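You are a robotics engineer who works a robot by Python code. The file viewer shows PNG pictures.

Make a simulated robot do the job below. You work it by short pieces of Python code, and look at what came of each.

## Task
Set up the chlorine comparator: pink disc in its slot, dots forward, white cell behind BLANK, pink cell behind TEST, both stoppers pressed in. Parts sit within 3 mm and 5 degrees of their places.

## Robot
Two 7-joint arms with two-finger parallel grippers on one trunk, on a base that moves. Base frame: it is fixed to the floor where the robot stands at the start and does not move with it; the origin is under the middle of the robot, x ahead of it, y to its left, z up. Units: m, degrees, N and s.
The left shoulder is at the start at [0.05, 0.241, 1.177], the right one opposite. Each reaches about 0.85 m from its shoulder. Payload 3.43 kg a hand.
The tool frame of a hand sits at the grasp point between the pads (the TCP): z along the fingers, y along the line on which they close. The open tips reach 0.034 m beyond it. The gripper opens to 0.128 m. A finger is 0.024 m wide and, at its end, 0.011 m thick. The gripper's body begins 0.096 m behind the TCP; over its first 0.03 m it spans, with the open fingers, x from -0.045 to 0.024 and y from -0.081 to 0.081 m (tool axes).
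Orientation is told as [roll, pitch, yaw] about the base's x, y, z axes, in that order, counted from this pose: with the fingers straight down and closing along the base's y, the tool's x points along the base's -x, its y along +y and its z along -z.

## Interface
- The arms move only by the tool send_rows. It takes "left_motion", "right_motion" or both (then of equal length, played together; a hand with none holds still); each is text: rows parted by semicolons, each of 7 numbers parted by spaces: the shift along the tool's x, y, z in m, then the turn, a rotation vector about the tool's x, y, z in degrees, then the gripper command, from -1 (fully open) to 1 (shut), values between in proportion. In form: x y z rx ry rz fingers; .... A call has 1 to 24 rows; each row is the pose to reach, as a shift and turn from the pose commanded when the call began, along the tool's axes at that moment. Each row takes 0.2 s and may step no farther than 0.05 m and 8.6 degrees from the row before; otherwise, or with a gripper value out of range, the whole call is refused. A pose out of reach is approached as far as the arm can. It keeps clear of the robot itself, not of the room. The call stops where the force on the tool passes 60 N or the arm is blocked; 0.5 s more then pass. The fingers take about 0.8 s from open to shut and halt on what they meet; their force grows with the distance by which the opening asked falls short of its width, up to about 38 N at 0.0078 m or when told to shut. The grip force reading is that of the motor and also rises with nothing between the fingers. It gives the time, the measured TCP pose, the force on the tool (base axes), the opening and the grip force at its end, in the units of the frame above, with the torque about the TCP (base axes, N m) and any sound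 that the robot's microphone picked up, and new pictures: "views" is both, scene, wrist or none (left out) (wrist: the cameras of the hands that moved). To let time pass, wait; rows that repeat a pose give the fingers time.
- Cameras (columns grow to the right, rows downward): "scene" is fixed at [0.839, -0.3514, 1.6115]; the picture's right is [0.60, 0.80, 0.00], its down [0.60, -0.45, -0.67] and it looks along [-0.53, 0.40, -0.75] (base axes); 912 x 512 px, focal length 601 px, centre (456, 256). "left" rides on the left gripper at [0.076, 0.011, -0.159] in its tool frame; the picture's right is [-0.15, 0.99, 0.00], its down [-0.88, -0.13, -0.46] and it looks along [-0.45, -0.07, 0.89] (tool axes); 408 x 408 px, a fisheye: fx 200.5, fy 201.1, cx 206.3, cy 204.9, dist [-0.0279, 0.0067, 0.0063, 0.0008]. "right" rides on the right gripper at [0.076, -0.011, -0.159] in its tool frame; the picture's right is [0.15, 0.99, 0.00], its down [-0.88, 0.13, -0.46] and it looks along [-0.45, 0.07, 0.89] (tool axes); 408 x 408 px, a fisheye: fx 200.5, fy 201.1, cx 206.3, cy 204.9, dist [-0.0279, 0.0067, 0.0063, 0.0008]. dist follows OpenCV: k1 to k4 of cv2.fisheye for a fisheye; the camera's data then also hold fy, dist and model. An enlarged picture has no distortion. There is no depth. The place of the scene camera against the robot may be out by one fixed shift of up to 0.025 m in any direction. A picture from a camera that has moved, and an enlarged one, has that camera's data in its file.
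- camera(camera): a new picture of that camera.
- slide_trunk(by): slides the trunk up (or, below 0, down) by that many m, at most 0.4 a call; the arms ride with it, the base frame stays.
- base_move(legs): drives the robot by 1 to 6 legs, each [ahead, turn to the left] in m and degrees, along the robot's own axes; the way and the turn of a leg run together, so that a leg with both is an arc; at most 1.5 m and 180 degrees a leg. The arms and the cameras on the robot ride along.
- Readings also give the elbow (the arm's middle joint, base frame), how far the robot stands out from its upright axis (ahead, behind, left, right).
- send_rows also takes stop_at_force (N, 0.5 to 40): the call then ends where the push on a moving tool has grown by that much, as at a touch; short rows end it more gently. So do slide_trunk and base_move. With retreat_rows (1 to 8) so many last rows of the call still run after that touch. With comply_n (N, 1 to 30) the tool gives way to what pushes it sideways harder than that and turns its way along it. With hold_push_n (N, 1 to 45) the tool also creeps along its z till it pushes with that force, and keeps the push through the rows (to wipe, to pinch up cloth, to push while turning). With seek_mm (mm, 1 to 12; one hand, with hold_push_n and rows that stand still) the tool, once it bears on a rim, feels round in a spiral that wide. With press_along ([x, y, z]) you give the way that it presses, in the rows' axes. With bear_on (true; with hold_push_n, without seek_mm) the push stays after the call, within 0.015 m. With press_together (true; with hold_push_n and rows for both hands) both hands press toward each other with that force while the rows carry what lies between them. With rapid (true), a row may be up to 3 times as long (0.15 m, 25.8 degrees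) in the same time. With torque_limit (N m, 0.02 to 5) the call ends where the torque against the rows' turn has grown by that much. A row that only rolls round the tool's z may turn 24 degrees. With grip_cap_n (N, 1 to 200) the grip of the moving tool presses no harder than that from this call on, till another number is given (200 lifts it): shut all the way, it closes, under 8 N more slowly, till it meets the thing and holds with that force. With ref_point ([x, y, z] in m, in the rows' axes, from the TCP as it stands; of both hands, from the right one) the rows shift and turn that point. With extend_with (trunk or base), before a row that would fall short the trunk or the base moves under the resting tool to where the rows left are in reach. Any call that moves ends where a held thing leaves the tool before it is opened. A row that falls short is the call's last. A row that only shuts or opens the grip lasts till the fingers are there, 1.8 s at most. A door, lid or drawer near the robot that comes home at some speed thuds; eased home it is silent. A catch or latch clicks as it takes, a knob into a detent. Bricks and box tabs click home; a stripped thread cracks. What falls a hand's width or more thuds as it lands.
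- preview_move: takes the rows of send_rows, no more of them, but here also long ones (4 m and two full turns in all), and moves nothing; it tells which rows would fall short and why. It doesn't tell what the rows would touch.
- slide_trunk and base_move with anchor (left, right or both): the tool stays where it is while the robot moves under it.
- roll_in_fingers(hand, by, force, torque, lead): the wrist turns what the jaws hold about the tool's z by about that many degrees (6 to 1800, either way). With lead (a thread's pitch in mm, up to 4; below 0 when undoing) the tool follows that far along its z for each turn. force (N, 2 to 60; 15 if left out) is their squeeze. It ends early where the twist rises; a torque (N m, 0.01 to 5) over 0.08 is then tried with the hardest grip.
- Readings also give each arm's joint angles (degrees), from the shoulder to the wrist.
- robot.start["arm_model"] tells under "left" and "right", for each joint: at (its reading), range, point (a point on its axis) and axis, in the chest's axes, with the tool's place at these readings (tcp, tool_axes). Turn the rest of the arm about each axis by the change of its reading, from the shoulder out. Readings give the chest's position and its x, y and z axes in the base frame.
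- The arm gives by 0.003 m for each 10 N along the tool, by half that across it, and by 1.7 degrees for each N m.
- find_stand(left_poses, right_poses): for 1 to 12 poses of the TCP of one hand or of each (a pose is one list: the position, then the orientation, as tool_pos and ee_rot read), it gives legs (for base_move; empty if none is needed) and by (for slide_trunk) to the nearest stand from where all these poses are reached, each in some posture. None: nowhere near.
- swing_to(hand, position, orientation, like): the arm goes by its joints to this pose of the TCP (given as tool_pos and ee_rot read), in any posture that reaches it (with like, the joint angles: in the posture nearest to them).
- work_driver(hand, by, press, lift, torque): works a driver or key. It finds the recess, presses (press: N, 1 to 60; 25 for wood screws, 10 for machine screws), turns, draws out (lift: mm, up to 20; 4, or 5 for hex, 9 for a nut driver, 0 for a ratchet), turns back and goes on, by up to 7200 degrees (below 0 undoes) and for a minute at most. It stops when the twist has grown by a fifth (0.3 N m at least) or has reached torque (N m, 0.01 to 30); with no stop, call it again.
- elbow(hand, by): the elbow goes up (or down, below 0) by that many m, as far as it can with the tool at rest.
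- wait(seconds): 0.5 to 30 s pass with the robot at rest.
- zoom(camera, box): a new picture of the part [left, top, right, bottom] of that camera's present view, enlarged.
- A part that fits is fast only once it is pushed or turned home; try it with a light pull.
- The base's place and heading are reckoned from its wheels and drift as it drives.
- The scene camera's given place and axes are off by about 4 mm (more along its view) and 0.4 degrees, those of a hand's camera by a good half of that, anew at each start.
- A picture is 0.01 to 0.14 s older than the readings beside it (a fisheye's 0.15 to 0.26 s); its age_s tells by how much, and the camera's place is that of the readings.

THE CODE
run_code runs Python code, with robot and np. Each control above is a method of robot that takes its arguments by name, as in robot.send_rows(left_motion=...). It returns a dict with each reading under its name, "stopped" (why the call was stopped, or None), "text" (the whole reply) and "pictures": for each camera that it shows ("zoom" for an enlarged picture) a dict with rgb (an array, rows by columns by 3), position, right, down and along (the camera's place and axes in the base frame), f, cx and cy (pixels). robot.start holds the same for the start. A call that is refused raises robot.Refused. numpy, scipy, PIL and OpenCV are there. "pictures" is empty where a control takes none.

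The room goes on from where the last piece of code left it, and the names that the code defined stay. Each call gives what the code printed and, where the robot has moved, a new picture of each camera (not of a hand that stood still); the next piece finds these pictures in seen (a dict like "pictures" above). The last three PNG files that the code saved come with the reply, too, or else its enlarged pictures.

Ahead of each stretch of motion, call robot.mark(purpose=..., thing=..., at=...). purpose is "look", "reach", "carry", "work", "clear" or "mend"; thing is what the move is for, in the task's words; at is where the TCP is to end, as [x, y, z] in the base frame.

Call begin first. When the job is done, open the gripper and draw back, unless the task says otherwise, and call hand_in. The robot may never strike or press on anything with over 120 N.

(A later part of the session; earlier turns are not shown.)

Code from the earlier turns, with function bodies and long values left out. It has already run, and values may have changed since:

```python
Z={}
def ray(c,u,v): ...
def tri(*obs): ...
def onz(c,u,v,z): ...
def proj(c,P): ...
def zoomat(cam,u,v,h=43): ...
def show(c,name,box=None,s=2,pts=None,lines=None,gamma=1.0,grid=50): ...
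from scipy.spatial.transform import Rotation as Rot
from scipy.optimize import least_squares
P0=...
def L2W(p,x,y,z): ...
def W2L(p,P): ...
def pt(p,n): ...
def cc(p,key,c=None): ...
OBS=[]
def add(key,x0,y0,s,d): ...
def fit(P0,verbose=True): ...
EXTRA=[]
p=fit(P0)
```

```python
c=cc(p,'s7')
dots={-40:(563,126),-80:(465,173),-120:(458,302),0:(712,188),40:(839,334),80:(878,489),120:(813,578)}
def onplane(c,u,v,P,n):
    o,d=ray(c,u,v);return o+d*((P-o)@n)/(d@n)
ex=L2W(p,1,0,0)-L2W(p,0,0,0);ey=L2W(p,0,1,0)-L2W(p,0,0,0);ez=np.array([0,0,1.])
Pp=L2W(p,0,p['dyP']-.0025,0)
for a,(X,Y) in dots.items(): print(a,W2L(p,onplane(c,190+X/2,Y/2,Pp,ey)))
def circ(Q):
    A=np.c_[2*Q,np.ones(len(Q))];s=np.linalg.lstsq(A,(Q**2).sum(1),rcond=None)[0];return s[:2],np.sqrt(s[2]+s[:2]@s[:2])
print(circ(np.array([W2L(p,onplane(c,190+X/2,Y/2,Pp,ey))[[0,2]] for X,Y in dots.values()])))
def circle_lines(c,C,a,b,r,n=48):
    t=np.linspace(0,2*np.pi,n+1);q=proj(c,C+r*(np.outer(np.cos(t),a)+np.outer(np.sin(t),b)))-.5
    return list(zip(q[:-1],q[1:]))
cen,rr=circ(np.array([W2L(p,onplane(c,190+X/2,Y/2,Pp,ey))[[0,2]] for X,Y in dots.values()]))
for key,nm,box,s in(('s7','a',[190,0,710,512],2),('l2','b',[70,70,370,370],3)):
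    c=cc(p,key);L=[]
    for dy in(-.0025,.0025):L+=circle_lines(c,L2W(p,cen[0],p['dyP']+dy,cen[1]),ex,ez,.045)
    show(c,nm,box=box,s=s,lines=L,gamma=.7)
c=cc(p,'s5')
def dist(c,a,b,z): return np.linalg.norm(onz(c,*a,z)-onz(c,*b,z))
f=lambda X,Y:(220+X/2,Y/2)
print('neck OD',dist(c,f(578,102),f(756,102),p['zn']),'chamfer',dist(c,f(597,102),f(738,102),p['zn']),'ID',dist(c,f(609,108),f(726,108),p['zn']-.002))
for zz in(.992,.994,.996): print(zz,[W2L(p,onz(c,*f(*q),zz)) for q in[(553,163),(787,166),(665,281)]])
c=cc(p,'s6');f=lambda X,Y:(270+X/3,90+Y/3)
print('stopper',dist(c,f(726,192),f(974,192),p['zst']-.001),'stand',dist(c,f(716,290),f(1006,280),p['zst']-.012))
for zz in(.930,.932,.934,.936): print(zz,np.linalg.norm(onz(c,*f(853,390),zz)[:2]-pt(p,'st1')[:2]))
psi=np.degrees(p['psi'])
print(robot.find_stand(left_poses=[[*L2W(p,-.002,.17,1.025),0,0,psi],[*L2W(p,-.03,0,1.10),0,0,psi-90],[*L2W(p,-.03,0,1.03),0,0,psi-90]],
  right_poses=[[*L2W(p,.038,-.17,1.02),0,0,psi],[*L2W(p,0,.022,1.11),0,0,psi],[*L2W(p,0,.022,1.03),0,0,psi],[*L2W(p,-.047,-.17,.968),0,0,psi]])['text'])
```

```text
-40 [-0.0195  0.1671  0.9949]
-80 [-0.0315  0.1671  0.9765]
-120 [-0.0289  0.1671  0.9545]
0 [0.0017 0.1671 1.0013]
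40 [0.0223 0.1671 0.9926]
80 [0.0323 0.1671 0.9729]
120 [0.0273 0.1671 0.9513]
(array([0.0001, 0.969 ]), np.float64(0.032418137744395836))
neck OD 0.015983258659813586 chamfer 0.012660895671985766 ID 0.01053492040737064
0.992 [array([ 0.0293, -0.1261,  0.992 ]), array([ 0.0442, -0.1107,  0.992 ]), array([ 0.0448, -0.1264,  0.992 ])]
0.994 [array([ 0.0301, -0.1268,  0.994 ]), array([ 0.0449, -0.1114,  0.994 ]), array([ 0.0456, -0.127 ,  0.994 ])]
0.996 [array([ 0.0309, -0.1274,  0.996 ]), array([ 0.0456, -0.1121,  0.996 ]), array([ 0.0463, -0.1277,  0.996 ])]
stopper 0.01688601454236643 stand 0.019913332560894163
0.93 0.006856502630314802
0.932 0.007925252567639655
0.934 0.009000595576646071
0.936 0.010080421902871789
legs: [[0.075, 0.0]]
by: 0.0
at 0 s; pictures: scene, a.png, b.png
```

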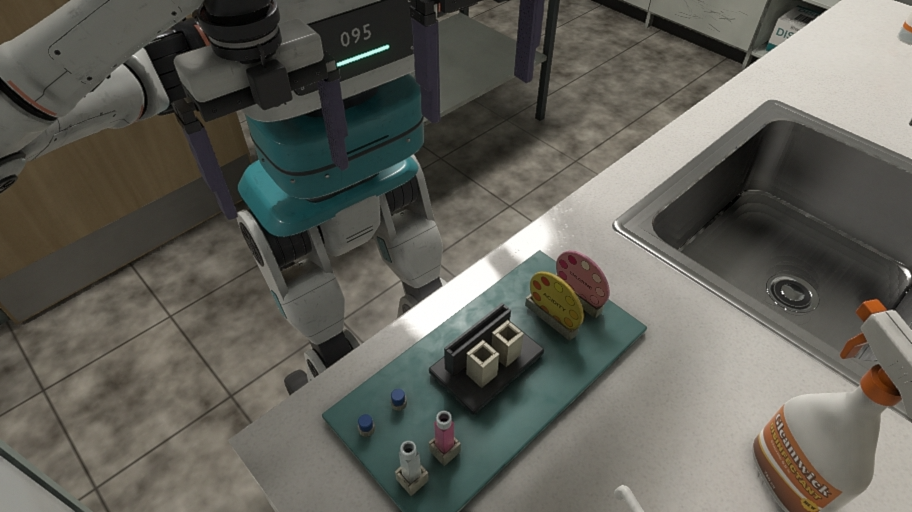

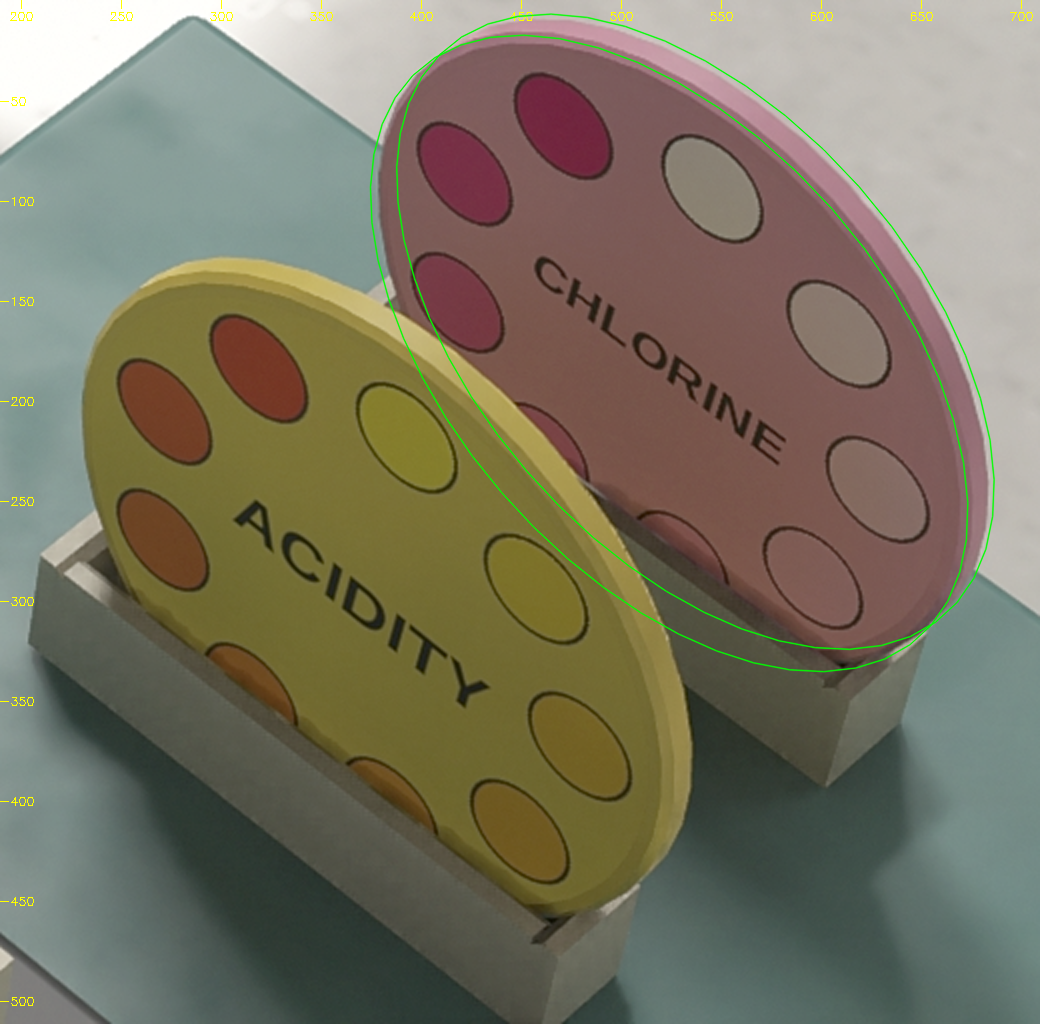

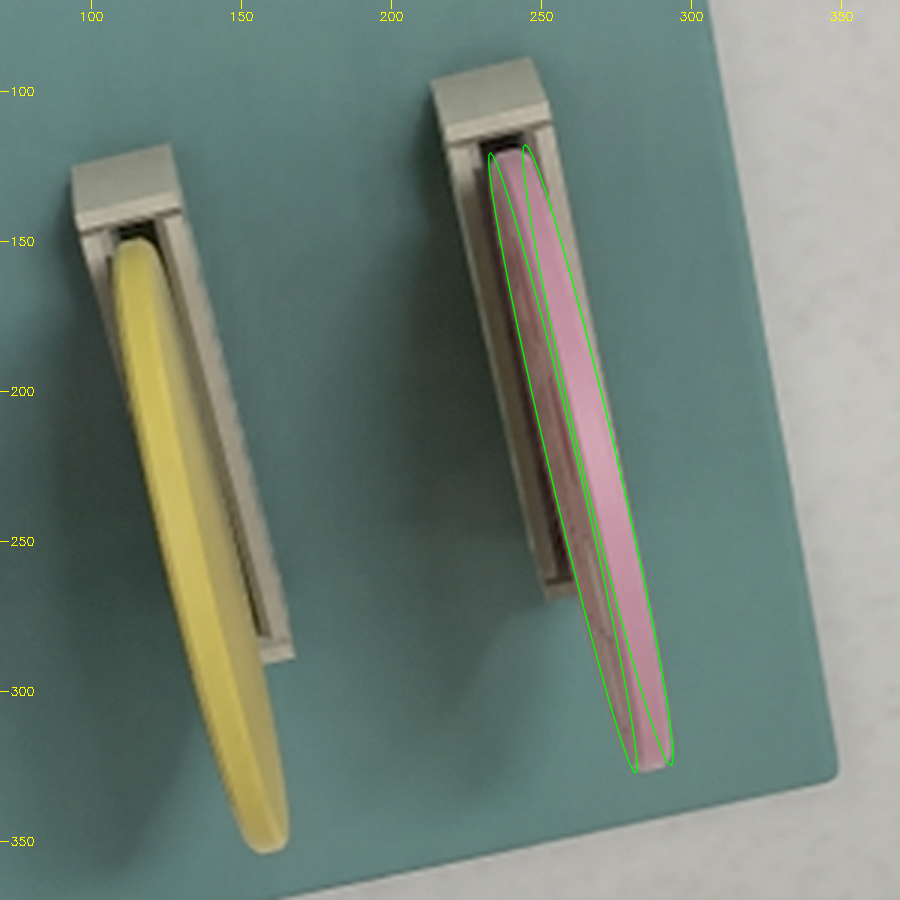

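```python
R0=np.diag([-1.,1,-1])
def Rof(rpy): return Rot.from_euler('xyz',rpy,degrees=True).as_matrix()@R0
def rpy_of(R): return Rot.from_matrix(R@R0.T).as_euler('xyz',degrees=True)
last=robot.start
CMD={h:(np.array(last[h+'_tool_pos']),Rof(last[h+'_ee_rot'])) for h in('left','right')}
def rowtxt(h,poses):
    P,R=CMD[h];out=[]
    for q,Rq,g in poses:
        d=R.T@(np.array(q)-P);rv=Rot.from_matrix(R.T@Rq).as_rotvec(degrees=True)
        out.append(' '.join(f'{v:.5f}' for v in[*d,*rv,g]))
    return '; '.join(out)
Ry=lambda yaw:Rof([0,0,yaw])
print(robot.preview_move(left_motion=rowtxt('left',[(L2W(p,-.002,.17,1.08),Ry(psi),0),(L2W(p,-.002,.17,1.025),Ry(psi),0),(L2W(p,-.002,.17,1.11),Ry(psi),0),(L2W(p,-.03,0,1.11),Ry(psi-90),0),(L2W(p,-.03,0,1.035),Ry(psi-90),0)]))['text'])
print(robot.preview_move(right_motion=rowtxt('right',[(L2W(p,*q),Ry(psi),0) for q in[(.038,-.17,1.07),(.038,-.17,1.005),(.038,-.17,1.11),(0,.022,1.11),(0,.022,1.02),(0,.022,1.08),(-.047,-.17,1.05),(-.047,-.17,.968)]]))['text'])
AM=robot.start['arm_model']
def fk(h,q):
    m=AM[h];P=np.array(m['tcp']);R=np.array(m['tool_axes']).T
    for i in range(6,-1,-1):
        a=np.array(m['axis'][i]);a=a/np.linalg.norm(a);Q=Rot.from_rotvec(a*np.radians(q[i]-m['at'][i])).as_matrix();o=np.array(m['point'][i])
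        P=o+Q@(P-o);R=Q@R
    return P,R
for h in('left','right'):
    pts=np.array(AM[h]['point']);print(np.linalg.norm(pts[3]-pts[1]),np.linalg.norm(pts[5]-pts[3]))
for h,sh,qs in(('left',[.05,.241,1.177],[(-.002,.17,1.11),(-.03,0,1.11)]),('right',[.05,-.241,1.177],[(.038,-.17,1.11),(0,.022,1.11)])):
    for q in qs: print(h,L2W(p,*q),np.linalg.norm(L2W(p,*q)+[0,0,.236]-sh))
c=cc(p,'s',robot.start['pictures']['scene'])
print('counter edge',onz(c,232,440,.915),onz(c,660,130,.915))
```

```text
every row is in reach
every row is in reach
0.31067811316537897 0.30059306379223055
0.310724958765787 0.3006632834251632
left [0.5287 0.1017 1.11  ] 0.5264311909474076
left [ 0.5193 -0.0704  1.11  ] 0.587995870433732
right [ 0.6053 -0.232   1.11  ] 0.5805232292044213
right [ 0.5467 -0.0452  1.11  ] 0.5600164539219864
counter edge [ 0.4312 -0.3764  0.915 ] [0.3272 0.5239 0.915 ]
at 0 s; pictures: scene
```

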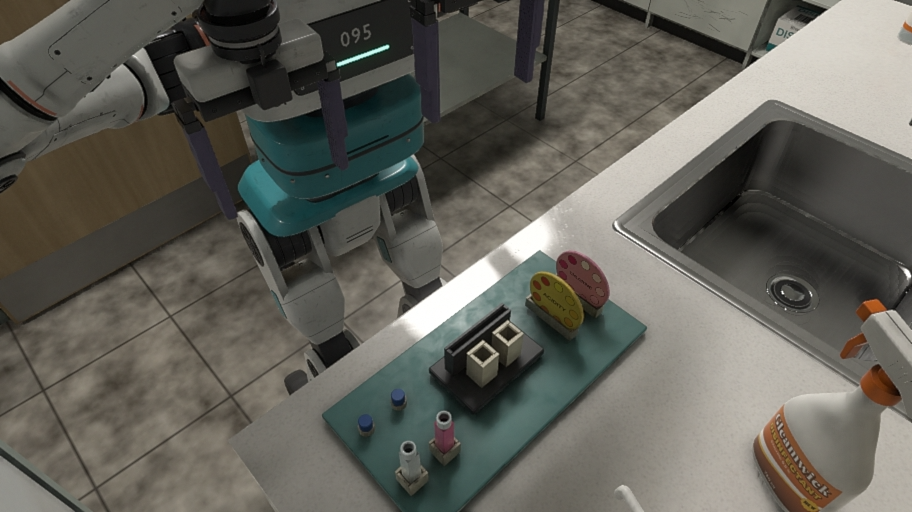

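```python
G=lambda w:float(np.clip(1-2*w/.128,-1,1))
GR={'left':-1.,'right':-1.}
LOG=[]
def send(h,poses,**kw):
    global last
    r=robot.send_rows(**{h+'_motion':rowtxt(h,poses)},**kw);last=r
    CMD[h]=(np.array(poses[-1][0],float),poses[-1][1]);GR[h]=poses[-1][2];LOG.append((h,CMD[h],r))
    rep(h,r);return r
def fkw(h,r):
    P,R=fk(h,r[h+'_joint angles']);A=np.array(r['chest axes']).T
    return np.array(r['chest position'])+A@P,A@R
def rep(h,r):
    P,R=fkw(h,r)
    print('t',r['time_s'],'stopped',r['stopped'],'\n cmd',CMD[h][0],rpy_of(CMD[h][1]).round(2),'\n pos',r[h+'_tool_pos'],r[h+'_ee_rot'],'fk',P,rpy_of(R).round(2),'\n F',r[h+'_contact_force'],'T',r[h+'_ft_torque'],'w',r[h+'_grip_width'],'gf',r[h+'_grasp_force'],'q',r[h+'_joint angles'],'chest',r['chest position'])
def ease(n):
    t=np.arange(1,n+1)/n;return .5-.5*np.cos(np.pi*t)
def path(h,way,R1=None,g=None,n=8,rnd=.02,rot=(0,1),gr=(0,.8)):
    """smooth path through way points (corners rounded), turning and opening on the way"""
    P,R=CMD[h];R1=R if R1 is None else R1;g0=GR[h];g=g0 if g is None else g
    W=[P]+[np.array(w,float) for w in way];D=[W[0]]
    for i in range(1,len(W)-1):
        a,b,c_=W[i-1],W[i],W[i+1];r_=rnd[i-1] if np.ndim(rnd) else rnd
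        la=min(r_,np.linalg.norm(a-b)*(1 if i==1 else .5));lb=min(r_,np.linalg.norm(c_-b)*(1 if i==len(W)-2 else .5))
        A=b+(a-b)/np.linalg.norm(a-b)*la;B=b+(c_-b)/np.linalg.norm(c_-b)*lb
        D+=[(1-t)**2*A+2*t*(1-t)*b+t*t*B for t in np.linspace(0,1,20)]
    D=np.array(D+[W[-1]]);s=np.r_[0,np.cumsum(np.linalg.norm(np.diff(D,axis=0),axis=1)+1e-9)];s/=s[-1]
    rv=Rot.from_matrix(R.T@R1).as_rotvec();out=[]
    for u in ease(n):
        q=np.array([np.interp(u,s,D[:,k]) for k in range(3)])
        a=np.clip((u-rot[0])/(rot[1]-rot[0]),0,1);b=np.clip((u-gr[0])/(gr[1]-gr[0]),0,1)
        out.append((q,R@Rot.from_rotvec(rv*a).as_matrix(),g0+(g-g0)*b))
    return out
tgt=L2W(p,-.002,.171,1.068)
robot.mark(purpose='reach',thing='pink disc',at=list(L2W(p,-.002,.171,1.022)))
r=send('left',path('left',[tgt+[0,0,.035],tgt],Ry(psi),G(.032),n=10,rnd=.035))
```

```text
t 2.5 stopped None 
 cmd [0.5286 0.1027 1.068 ] [0.   0.   6.22] 
 pos [0.5298, 0.1019, 1.069] [-0.1, 0.0, 6.2] fk [0.5301 0.102  1.068 ] [ 0.07 -0.07  6.26] 
 F [0.6, -1.0, 0.1] T [0.01, -0.06, -0.02] w 0.0334 gf 0.0 q [110.6, 19.6, -99.6, 72.7, 109.1, -93.5, 58.3] chest [0.0003, -0.0006, 1.1773]
at 2 s; pictures: scene, left
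```

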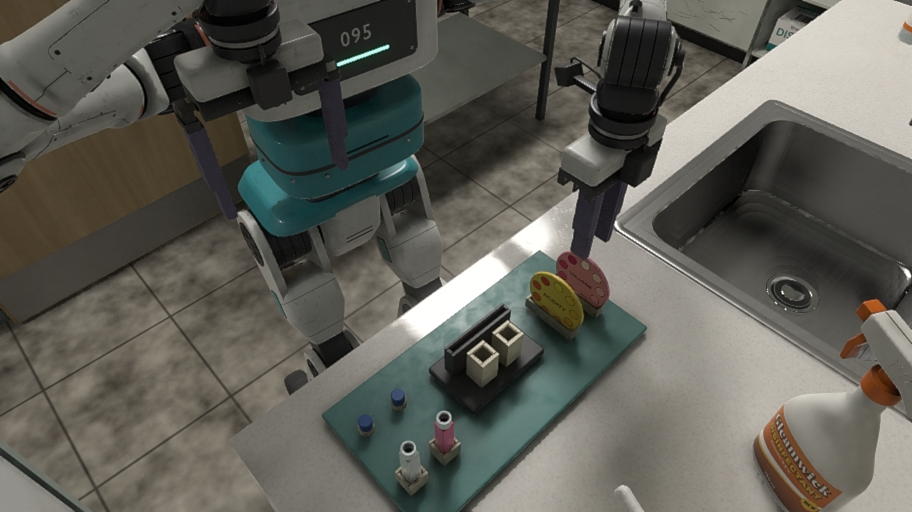

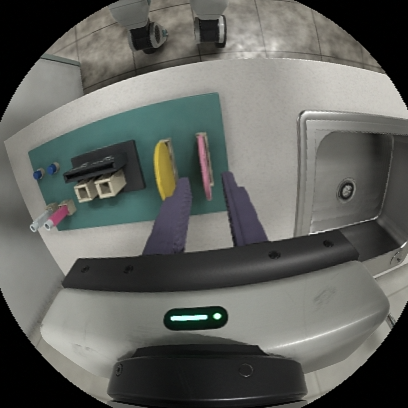

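```python
Z['l4']=zoomat('left',198,168,48)
Z['l5']=zoomat('left',100,175,40)
Z['s8']=zoomat('scene',592,240)
ST={'l4':last,'l5':last,'s8':last}
print(Z['l4']['position'],seen['left']['position'],np.array(Z['l4']['position'])-Rof(last['left_ee_rot'])@[.076,.011,-.159])
def allpts(p,ks): return [k+':'+a+b+t for k in ks for a in'+-' for b in'+-' for t in'tb']
def fingers(P,R,w):
    return np.array([P+R@[a*.012,b*(w/2+t),.034] for a in(-1,1) for b in(-1,1) for t in(0,.011)])
F=fingers(np.array(last['left_tool_pos']),Rof(last['left_ee_rot']),last['left_grip_width'])
c=cc(p,'l4');show(c,'a',s=2.5,gamma=.7,pts=proj(c,np.r_[[pt(p,n) for n in allpts(p,['DP','DY'])],F])-.5)
c=cc(p,'l5');show(c,'b',s=2.5,gamma=.6,pts=proj(c,[pt(p,n) for n in allpts(p,['T','B','S'])])-.5)
c=cc(p,'s8');show(c,'c',box=[250,100,650,450],s=2.5,gamma=.6,pts=proj(c,F)-.5)
```

```text
[0.454  0.1059 1.2278] [0.454  0.1059 1.2278] [0.5308 0.1029 1.0688]
at 2 s; pictures: a.png, b.png, c.png
```

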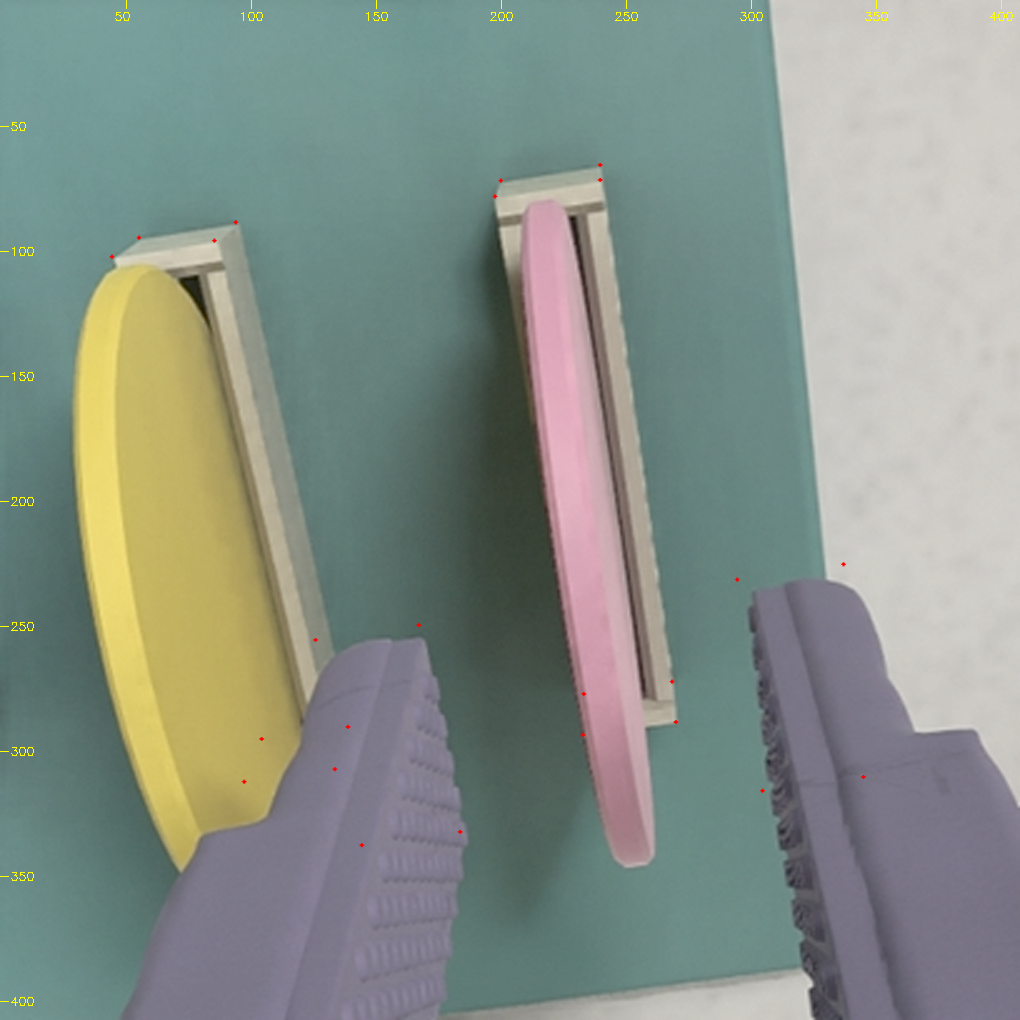

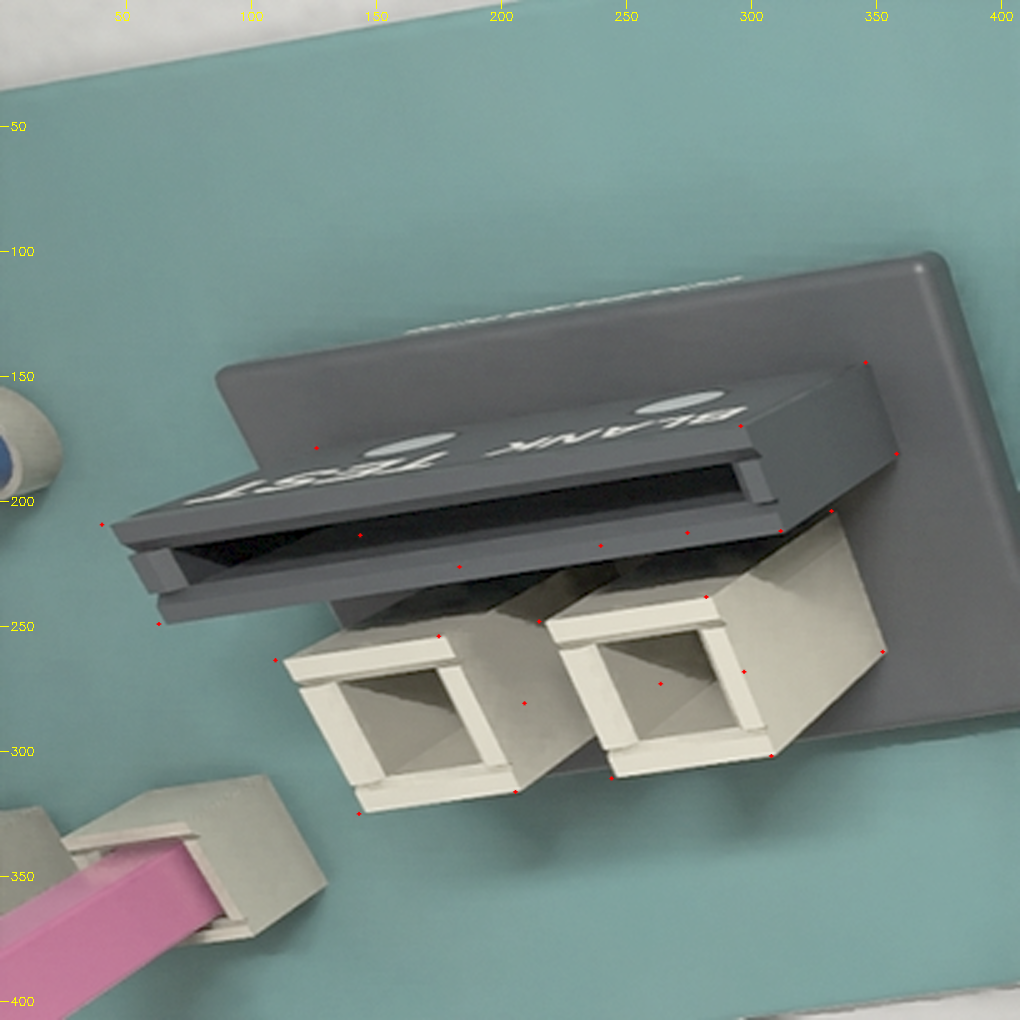

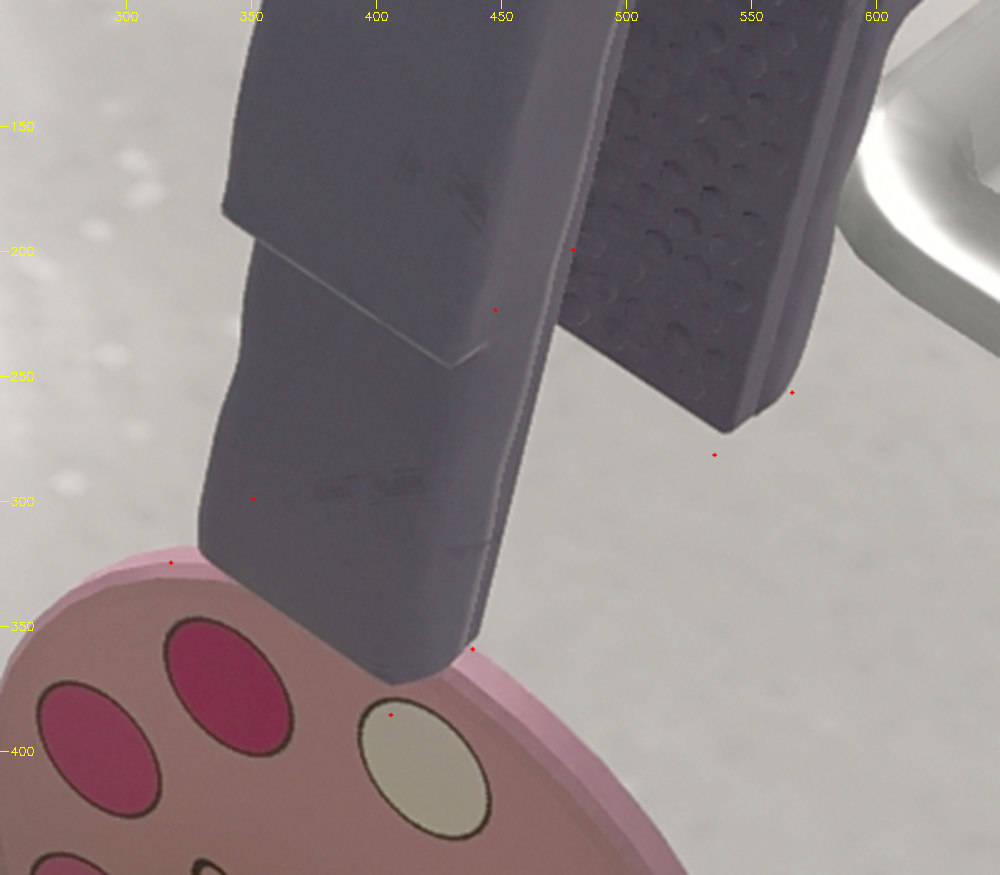

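```python
for k in('l1','l2','l3','r1','r2'): ST[k]=robot.start
HN={'l':'left','r':'right'}
def tcp_est(h,r):
    P,R=fkw(h,r);P2=np.array(r[h+'_tool_pos']);R2=Rof(r[h+'_ee_rot'])
    return .65*P+.35*P2,Rot.from_matrix([R,R2]).mean().as_matrix()
MT={'l':np.array([.076,.011,-.159]),'r':np.array([.076,-.011,-.159])}
def mountR(k):
    Rs={}
    for key in ST:
        if key[0]==k:
            c=Z[key];Rs[ST[key]['time_s']]=tcp_est(HN[k],ST[key])[1].T@np.c_[c['right'],c['down'],c['along']]
    return Rot.from_matrix(list(Rs.values())).mean().as_matrix()
MR={k:mountR(k) for k in'lr'}
_te={}
def sid(k,r): return f"_{k}{r['time_s']}_"
def tcp(p,k,r):
    s=sid(k,r)
    if s not in _te:_te[s]=tcp_est(HN[k],r)
    P,R=_te[s];d=np.array([p.get(s+str(i),0.) for i in range(6)])
    return P+d[:3],Rot.from_rotvec(d[3:]).as_matrix()@R
def cc(p,key,c=None):
    c=dict(Z[key] if c is None else c);k=key[0]
    if k=='s': R=np.c_[c['right'],c['down'],c['along']];o=np.array(c['position'])
    else:
        P,Rt=tcp(p,k,ST[key]);o=P+Rt@MT[k];R=Rt@MR[k]
    c['position']=o+R@np.array([p[k+'tx'],p[k+'ty'],p[k+'tz']])
    R=R@Rot.from_rotvec([p[k+'rx'],p[k+'ry'],p[k+'rz']]).as_matrix()
    c['right'],c['down'],c['along']=R.T
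    return c
def ptk(p,n,key):
    if n[0]=='F':
        k=n[1];P,R=tcp(p,k,ST[key]);a=1 if n[3]=='+' else -1;b=1 if n[4]=='+' else -1
        return P+R@[a*p['fx'],b*(ST[key][HN[k]+'_grip_width']/2+p['fy']),p['fz']]
    return pt(p,n)
def fit(P0,verbose=True):
    P0=dict(P0)
    for key,n,u,v in OBS:
        for k in({key[0]}|({n[1]} if n[0]=='F' else set()))-{'s'}:
            for i in range(6):P0.setdefault(sid(k,ST[key])+str(i),0.)
    names=list(P0)
    def res(x):
        p=dict(zip(names,x));r=[];C={}
        for key,n,u,v in OBS:
            if key not in C: C[key]=cc(p,key)
            r+=list((proj(C[key],ptk(p,n,key))[0]-[u,v])/0.7)
        for k,st,sr in(('s',.012,.4),('l',.002,.25),('r',.002,.25)):
            r+=[p[k+a]/st for a in('tx','ty','tz')]+[p[k+a]/np.radians(sr) for a in('rx','ry','rz')]
        r+=[p[n]/(.0006 if int(n[-1])<3 else np.radians(.08)) for n in names if n[0]=='_']
        r+=[(p['fx']-.0115)/.001,p['fy']/.001,(p['fz']-.034)/.0005]
        for f in EXTRA: r+=list(np.atleast_1d(f(p)))
        return np.array(r)
    s=least_squares(res,[P0[n] for n in names],x_scale=1e-3,loss='soft_l1',f_scale=2,max_nfev=15)
    p=dict(zip(names,s.x));sd=np.sqrt(np.diag(np.linalg.pinv(s.jac.T@s.jac)))
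    if verbose:
        print(' '.join(f"{n}={p[n]*1000:.1f}({e*1000:.1f})" for n,e in zip(names,sd) if n[0]!='_'),'psi deg',np.degrees(p['psi']))
        r=s.fun[:2*len(OBS)].reshape(-1,2)*.7
        print('rms',np.sqrt((r**2).mean()),[(o[0],o[1],x.round(1)) for o,x in zip(OBS,r) if np.abs(x).max()>1.8])
    return p
p.update(fx=.0115,fy=0.,fz=.034)
add('l4',0,0,2.5,{'DP:--b':(502,182),'DP:-+b':(601,168),'DP:--t':(496,198),'DP:-+t':(602,183),'DP:++t':(677,722),'DY:--b':(141,237),'DY:-+b':(239,223),'DY:--t':(114,257),'DY:-+t':(218,241),'Fl:+-':(425,639),'Fl:++':(753,592)})
add('l5',0,0,2.5,{'T:--t':(283,661),'T:-+t':(445,636),'T:++t':(521,792),'T:+-t':(366,813),'B:--t':(544,622),'B:-+t':(711,597),'B:++t':(775,756),'B:+-t':(617,778),'B:++b':(886,652),'S:--t':(109,525),'S:+-t':(166,624),'S:++t':(785,531),'S:-+b':(868,363),'S:++b':(899,454),'HP:-+b':(266,775),'HP:++b':(327,885),'HP:++t':(253,936)})
add('s8',250,100,2.5,{'Fl:-+':(725,434),'Fl:--':(478,637)})
p=fit(p)
P,R=tcp(p,'l',last);print('tcp',P,W2L(p,P),rpy_of(R))
# disc pose from dots (scene) and rim (wrist)
ex=L2W(p,1,0,0)-L2W(p,0,0,0);ey=L2W(p,0,1,0)-L2W(p,0,0,0)
def dres(x):
    C=L2W(p,*x[:3]);up=np.cos(x[3])*ez+np.sin(x[3])*ey;r=[]
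    c=cc(p,'s7')
    for a,(X,Y) in dots.items():
        t=np.radians(a)+x[4];r+=list(proj(c,C+x[5]*(np.cos(t)*up+np.sin(t)*ex))[0]-[190+X/2,Y/2])
    t=np.linspace(-2.2,2.2,1500)
    for key,qs in(('l4',[(544/2.5,201/2.5),(548/2.5,300/2.5),(567/2.5,500/2.5),(598/2.5,700/2.5),(637/2.5,866/2.5)]),('l2',[(70+512/3,70+150/3),(70+594/3,70+450/3),(70+654/3,70+770/3)])):
        q=proj(cc(p,key),C+x[6]*(np.outer(np.cos(t),up)+np.outer(np.sin(t),ex)))
        r+=[np.linalg.norm(q-u,axis=1).min() for u in qs]
    return r
s=least_squares(dres,[0,.171,.968,.05,0,.0324,.045],x_scale=[1e-3]*3+[.02,.02,1e-3,1e-3],diff_step=None);print(s.x,np.degrees(s.x[3]),s.fun.round(1))
```

```text
ox=548.8(0.7) oy=-68.6(0.7) psi=107.7(2.4) zm=922.4(1.0) zb=936.7(1.0) zw=984.2(0.9) zs=984.0(0.9) ww=13.6(0.1) wy=21.9(0.1) sx=-30.0(0.1) shx=8.0(0.1) shy=50.7(0.2) hx=38.1(0.2) hyP=-119.9(0.4) hyW=-169.7(0.5) hw=12.9(0.1) zh=944.6(1.0) dx=-2.2(0.1) dyP=169.9(0.5) dyY=114.9(0.4) dhx=40.8(0.1) dhy=7.4(0.1) zd=940.6(1.0) winy=23.9(0.2) winz=951.1(1.0) st1x=-47.0(0.2) st1y=-119.6(0.4) st2x=-47.0(0.3) st2y=-169.5(0.6) zst=944.2(1.0) nPx=38.1(0.2) nPy=-119.9(0.4) nWx=38.2(0.3) nWy=-169.9(0.6) zn=1005.9(0.9) stx=3.4(1.7) sty=18.4(1.6) stz=1.2(2.4) srx=10.1(1.9) sry=-0.3(1.9) srz=-0.1(1.9) ltx=0.1(0.4) lty=0.6(0.6) ltz=-0.7(0.8) lrx=-0.5(2.0) lry=-0.2(1.7) lrz=1.4(2.2) rtx=-0.5(1.3) rty=-2.1(1.5) rtz=1.0(1.3) rrx=2.3(2.9) rry=-1.2(2.4) rrz=-0.2(2.5) fx=11.4(0.2) fy=0.5(0.1) fz=33.9(0.5) psi deg 6.1683841230571534
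rms 0.46836698650561476 [('s7', 'DY:--b', array([0.3, 1.9])), ('s7', 'DY:+-t', array([1.1, 2.2])), ('s7', 'DY:++b', array([ 0.2, -2. ]))]
tcp [0.5298 0.1018 1.0683] [-0.0006  0.1714  1.0683] [-0.0102 -0.0346  6.2312]
[-0.0012  0.1695  0.9643  0.0051  0.0545  0.0326  0.0478] 0.29159235847297027 [ 0.6 -0.1 -0.1  0.4 -0.4  0.6  0.7 -0.3  0.2 -0.6 -0.2 -0.  -0.5  0.1  1.4  2.1  0.4  0.3  0.   0.3  0.2  0.7]
at 2 s; pictures: none, as the robot has not moved
```

```python
def dres(x):
    C=L2W(p,*x[:3]);up=np.cos(x[3])*ez+np.sin(x[3])*ey;r=[]
    c=cc(p,'s7')
    for a,(X,Y) in dots.items():
        t=np.radians(a)+x[4];r+=list(proj(c,C-.0026*ey+x[5]*(np.cos(t)*up+np.sin(t)*ex))[0]-[190+X/2,Y/2])
    t=np.linspace(-2.2,2.2,15000)
    for key,qs in(('l4',[(544/2.5,201/2.5),(548/2.5,300/2.5),(567/2.5,500/2.5),(598/2.5,700/2.5),(637/2.5,866/2.5)]),('l2',[(70+512/3,70+150/3),(70+594/3,70+450/3),(70+654/3,70+770/3)])):
        q=proj(cc(p,key),C+x[6]*(np.outer(np.cos(t),up)+np.outer(np.sin(t),ex)))
        r+=[np.linalg.norm(q-u,axis=1).min() for u in qs]
    return r
s=least_squares(dres,[-.002,.170,.967,.0,0,.0324,.045],x_scale=[1e-3]*3+[.02,.02,1e-3,1e-3]);print(s.x,np.degrees(s.x[3]),s.fun.round(1))
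c=cc(p,'l4');print(W2L(p,onz(c,541/2.5,500/2.5,1.012)),W2L(p,onz(c,590/2.5,495/2.5,1.012)))
c=cc(p,'s4')
print('slot inner', [W2L(p,onz(c,200+X/2,Y/2,p['zs'])) for X,Y in[(63,554),(130,615),(104,548),(748,38),(820,67)]],W2L(p,onz(c,200+736/2,60/2,p['zs']-.004)))
print('well inner', [W2L(p,onz(c,200+X/2,Y/2,p['zs'])) for X,Y in[(343,622),(480,742),(381,608),(517,494)]],[W2L(p,onz(c,200+507/2,512/2,p['zw']-d)) for d in(.002,.003,.004)])
```

```text
[ 0.      0.1699  0.9672 -0.0038  0.0555  0.0325  0.0451] -0.2190440244663732 [ 0.2  0.  -0.2  0.2 -0.   0.   0.2  0.1 -0.  -0.2  0.1  0.1  0.1 -0.2  0.8  1.2  0.5  0.1  0.   0.5  0.1  0.3]
[-0.0188  0.1669  1.012 ] [-0.0185  0.1725  1.012 ]
slot inner [array([-0.035 , -0.0506,  0.984 ]), array([-0.025 , -0.0506,  0.984 ]), array([-0.0327, -0.0471,  0.984 ]), array([-0.0331,  0.0478,  0.984 ]), array([-0.0251,  0.0507,  0.984 ])] [-0.0339  0.0471  0.98  ]
well inner [array([-0.0097, -0.0355,  0.984 ]), array([ 0.0098, -0.0353,  0.984 ]), array([-0.0082, -0.0315,  0.984 ]), array([-0.0086, -0.0118,  0.984 ])] [array([-0.0086, -0.0132,  0.9822]), array([-0.009 , -0.0127,  0.9812]), array([-0.0095, -0.0122,  0.9802])]
at 2 s; pictures: none, as the robot has not moved
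```

```python
psi=np.degrees(p['psi'])
CMD['left']=(tcp(p,'l',last)[0],CMD['left'][1])
tgt=L2W(p,0,.170,1.018)
rows=path('left',[tgt],Ry(psi),G(.022),n=5)
rows+=[(tgt,Ry(psi),1.)]
r=send('left',rows,grip_cap_n=20)
Z['l6']=zoomat('left',200,175,48);ST['l6']=r
Z['s9']=zoomat('scene',580,280);ST['s9']=r
```

```text
t 5.0 stopped None 
 cmd [0.5306 0.1004 1.018 ] [0.   0.   6.17] 
 pos [0.5304, 0.1023, 1.0178] [-0.1, -0.1, 6.2] fk [0.5325 0.1019 1.0193] [-0.   -0.15  6.2 ] 
 F [-0.3, 0.5, -0.9] T [-0.01, 0.06, 0.02] w 0.0038 gf 31.2 q [106.7, 20.4, -102.0, 75.4, 106.5, -88.2, 59.3] chest [0.0003, -0.0006, 1.1771]
at 5 s; pictures: scene, left, 025_zoom.png, 026_zoom.png
```

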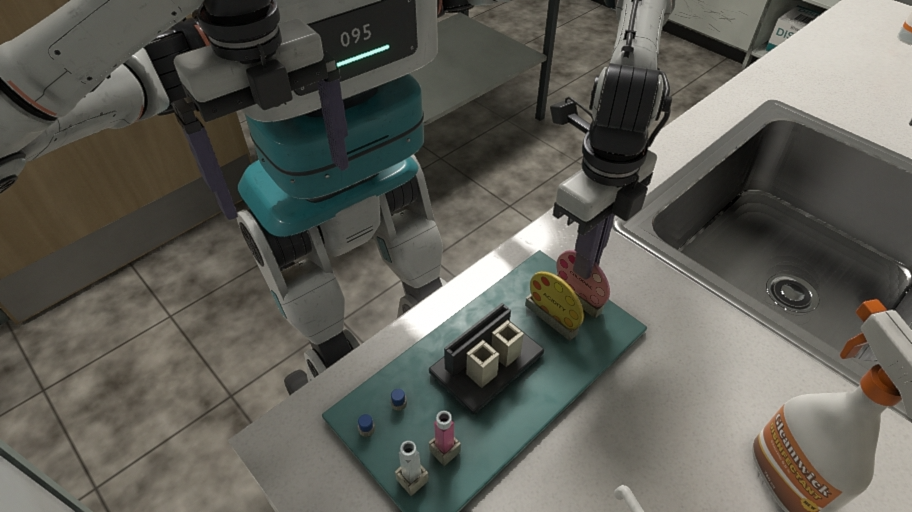

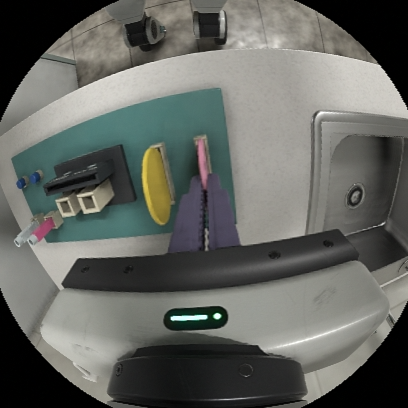

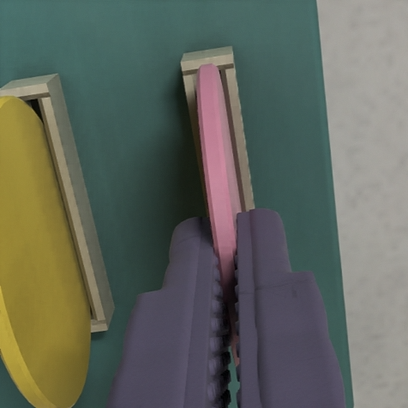

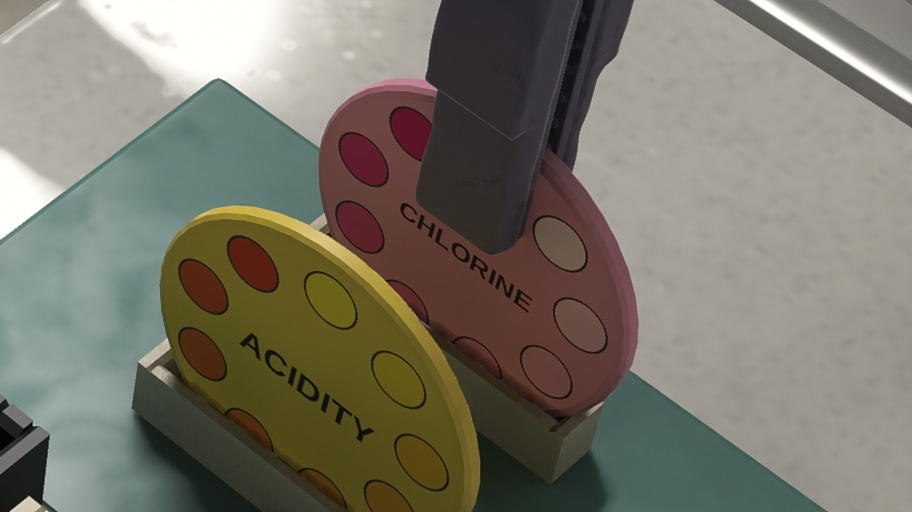

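```python
robot.mark(purpose='carry',thing='pink disc',at=list(L2W(p,-.030,0,1.0325)))
rows=path('left',[L2W(p,0,.170,1.138),L2W(p,-.030,0,1.118),L2W(p,-.030,0,1.087)],Ry(psi-90),1.,n=24,rnd=[.035,.025],rot=(.22,.97))
pv=robot.preview_move(left_motion=rowtxt('left',rows))['text'];print(pv)
if pv.startswith('every'):
    r=send('left',rows)
    Z['l7']=zoomat('left',200,165,50);ST['l7']=r
    Z['s10']=zoomat('scene',482,320,55);ST['s10']=r
    c=cc(p,'l7');show(c,'a',s=2.5,gamma=.6,pts=proj(c,[pt(p,n) for n in allpts(p,['T','B','S']) if n[-1]=='t'])-.5)
    c=cc(p,'s10');show(c,'b',box=[230,0,700,512],s=2,gamma=.7)
```

```text
every row is in reach
t 10.0 stopped None 
 cmd [ 0.519  -0.0718  1.087 ] [  0.     0.   -83.83] 
 pos [0.5195, -0.0707, 1.088] [0.1, -0.2, -83.7] fk [ 0.5209 -0.0717  1.088 ] [ -0.01  -0.15 -83.7 ] 
 F [0.2, 0.4, -0.4] T [-0.02, -0.02, -0.04] w 0.0043 gf 20.4 q [107.2, -11.4, -89.7, 42.5, 103.9, -100.1, -28.5] chest [0.0004, -0.0006, 1.1773]
at 10 s; pictures: scene, left, a.png, b.png
```

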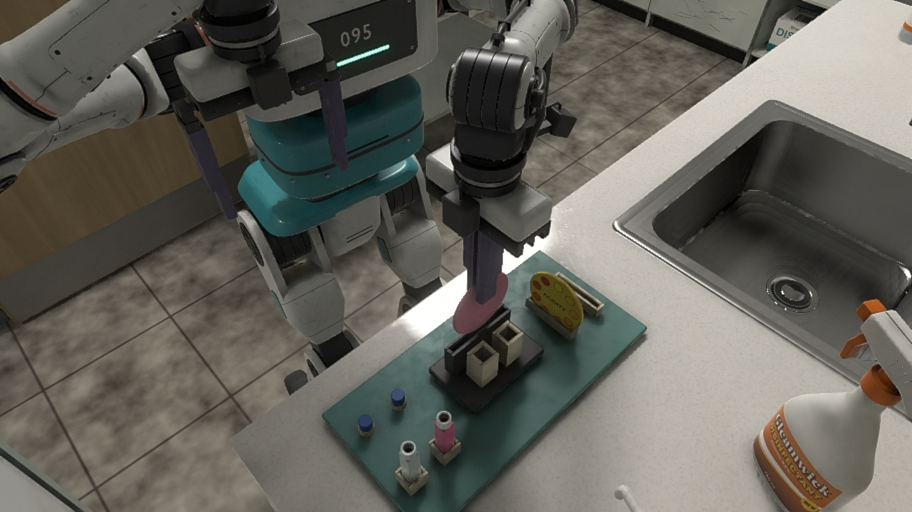

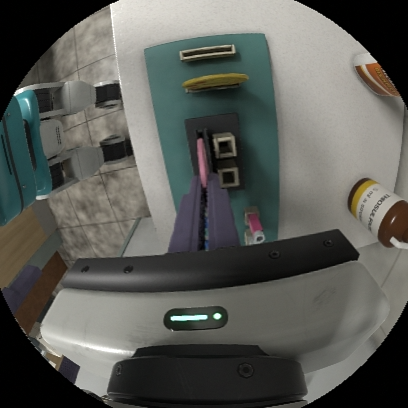

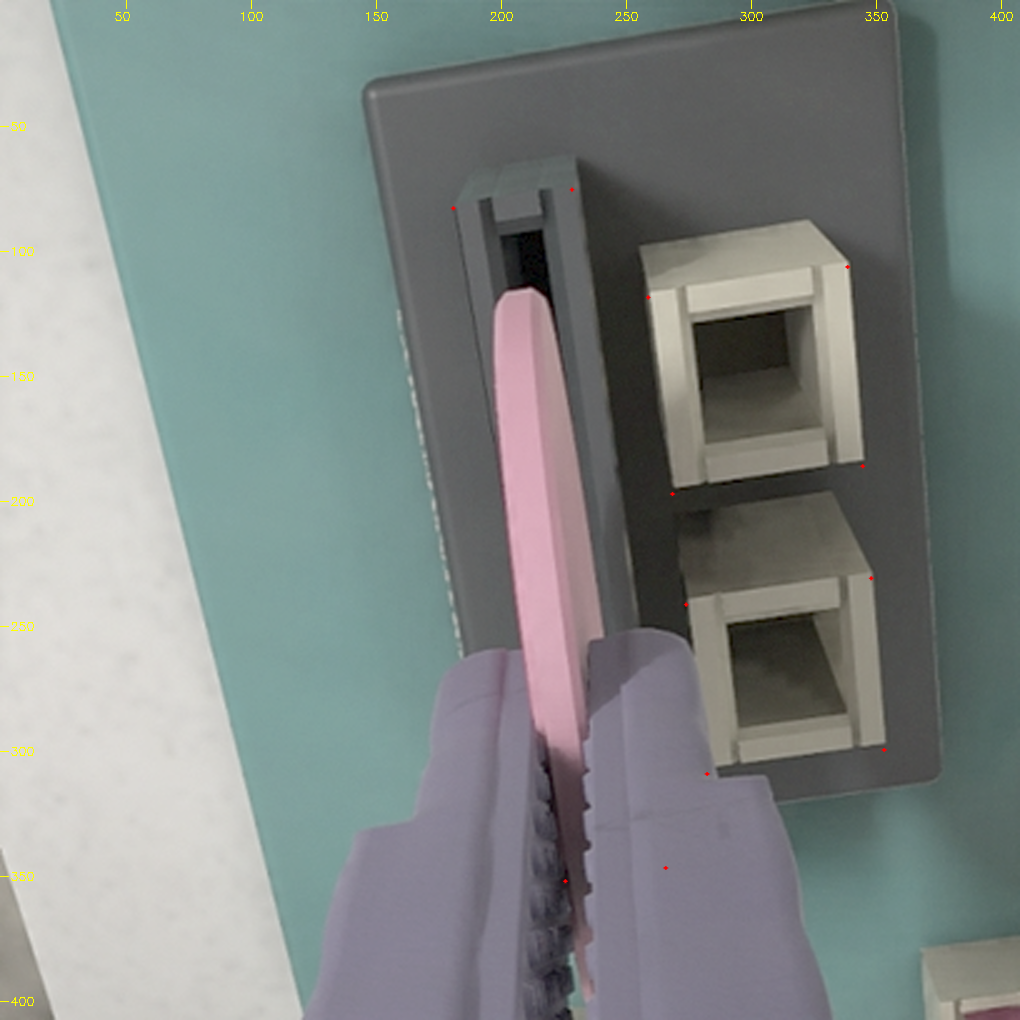

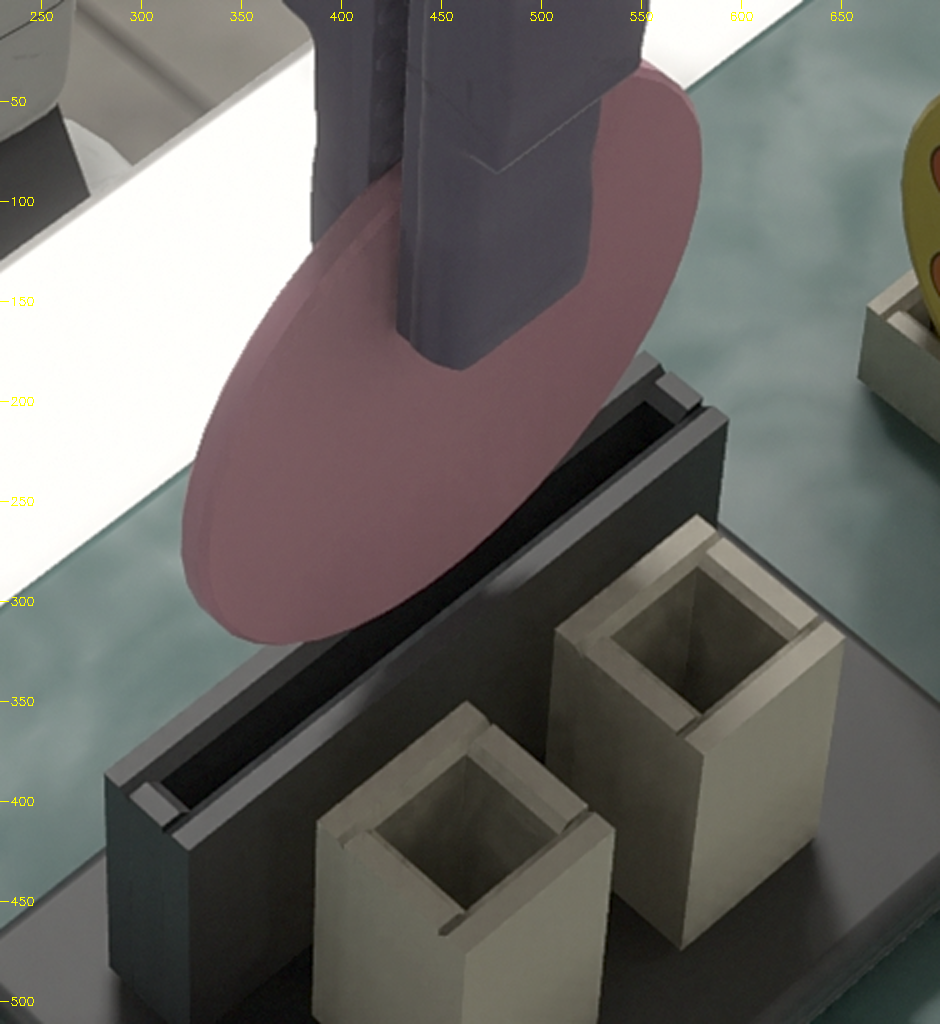

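```python
add('l7',0,0,2.5,{'B:-+t':(650,291),'B:++t':(848,261),'B:+-t':(863,460),'B:--t':(674,487),'T:-+t':(686,599),'T:++t':(871,573),'T:+-t':(885,743),'B:-+b':(639,245),'B:++b':(809,220),'T:++b':(831,491),'S:-+t':(455,203),'S:++b':(575,155),'S:-+b':(476,171)})
p=fit(p)
ex=L2W(p,1,0,0)-L2W(p,0,0,0);ey=L2W(p,0,1,0)-L2W(p,0,0,0)
P,R=tcp(p,'l',last);print('tcp',P,W2L(p,P),rpy_of(R))
C=P-[0,0,.0515]
for key,nm,box,s in(('s10','b',[230,0,700,512],2),('l7','a',[130,50,330,330],3.5)):
    c=cc(p,key);L=[]
    for dx,rr in((-.0014,.045),(.0014,.045),(.0025,.0438)):L+=circle_lines(c,C+dx*ex,ey,ez,rr)
    show(c,nm,box=box,s=s,lines=L,gamma=.7)
```

```text
ox=548.9(0.5) oy=-68.3(0.5) psi=108.1(2.2) zm=922.0(1.0) zb=936.2(0.9) zw=983.8(0.8) zs=983.7(0.8) ww=13.6(0.0) wy=21.9(0.1) sx=-30.0(0.1) shx=8.0(0.1) shy=50.7(0.1) hx=38.1(0.2) hyP=-119.9(0.3) hyW=-169.7(0.5) hw=12.9(0.0) zh=944.2(0.9) dx=-2.2(0.1) dyP=170.0(0.5) dyY=115.0(0.3) dhx=40.8(0.1) dhy=7.5(0.1) zd=940.2(0.9) winy=23.9(0.2) winz=950.6(0.9) st1x=-47.0(0.2) st1y=-119.6(0.4) st2x=-47.0(0.3) st2y=-169.4(0.5) zst=943.8(0.9) nPx=38.1(0.2) nPy=-119.9(0.4) nWx=38.2(0.3) nWy=-169.9(0.5) zn=1005.5(0.9) stx=3.7(1.5) sty=18.5(1.5) stz=1.7(2.0) srx=10.1(1.9) sry=-0.5(1.8) srz=-0.5(1.7) ltx=0.1(0.3) lty=0.9(0.5) ltz=-0.8(0.7) lrx=0.6(1.7) lry=0.1(1.6) lrz=1.0(2.0) rtx=-0.4(1.3) rty=-2.0(1.4) rtz=1.4(1.2) rrx=2.8(2.9) rry=-1.0(2.4) rrz=-0.4(2.4) fx=11.4(0.2) fy=0.6(0.1) fz=33.9(0.5) psi deg 6.193559596371141
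rms 0.4615524567549393 [('s7', 'DY:--b', array([0.3, 2. ])), ('s7', 'DY:+-t', array([1.1, 2.2])), ('s7', 'DY:++b', array([ 0.2, -2. ]))]
tcp [ 0.5202 -0.0717  1.0887] [-0.0288 -0.0003  1.0887] [  0.0205  -0.1576 -83.6942]
at 10 s; pictures: b.png, a.png
```

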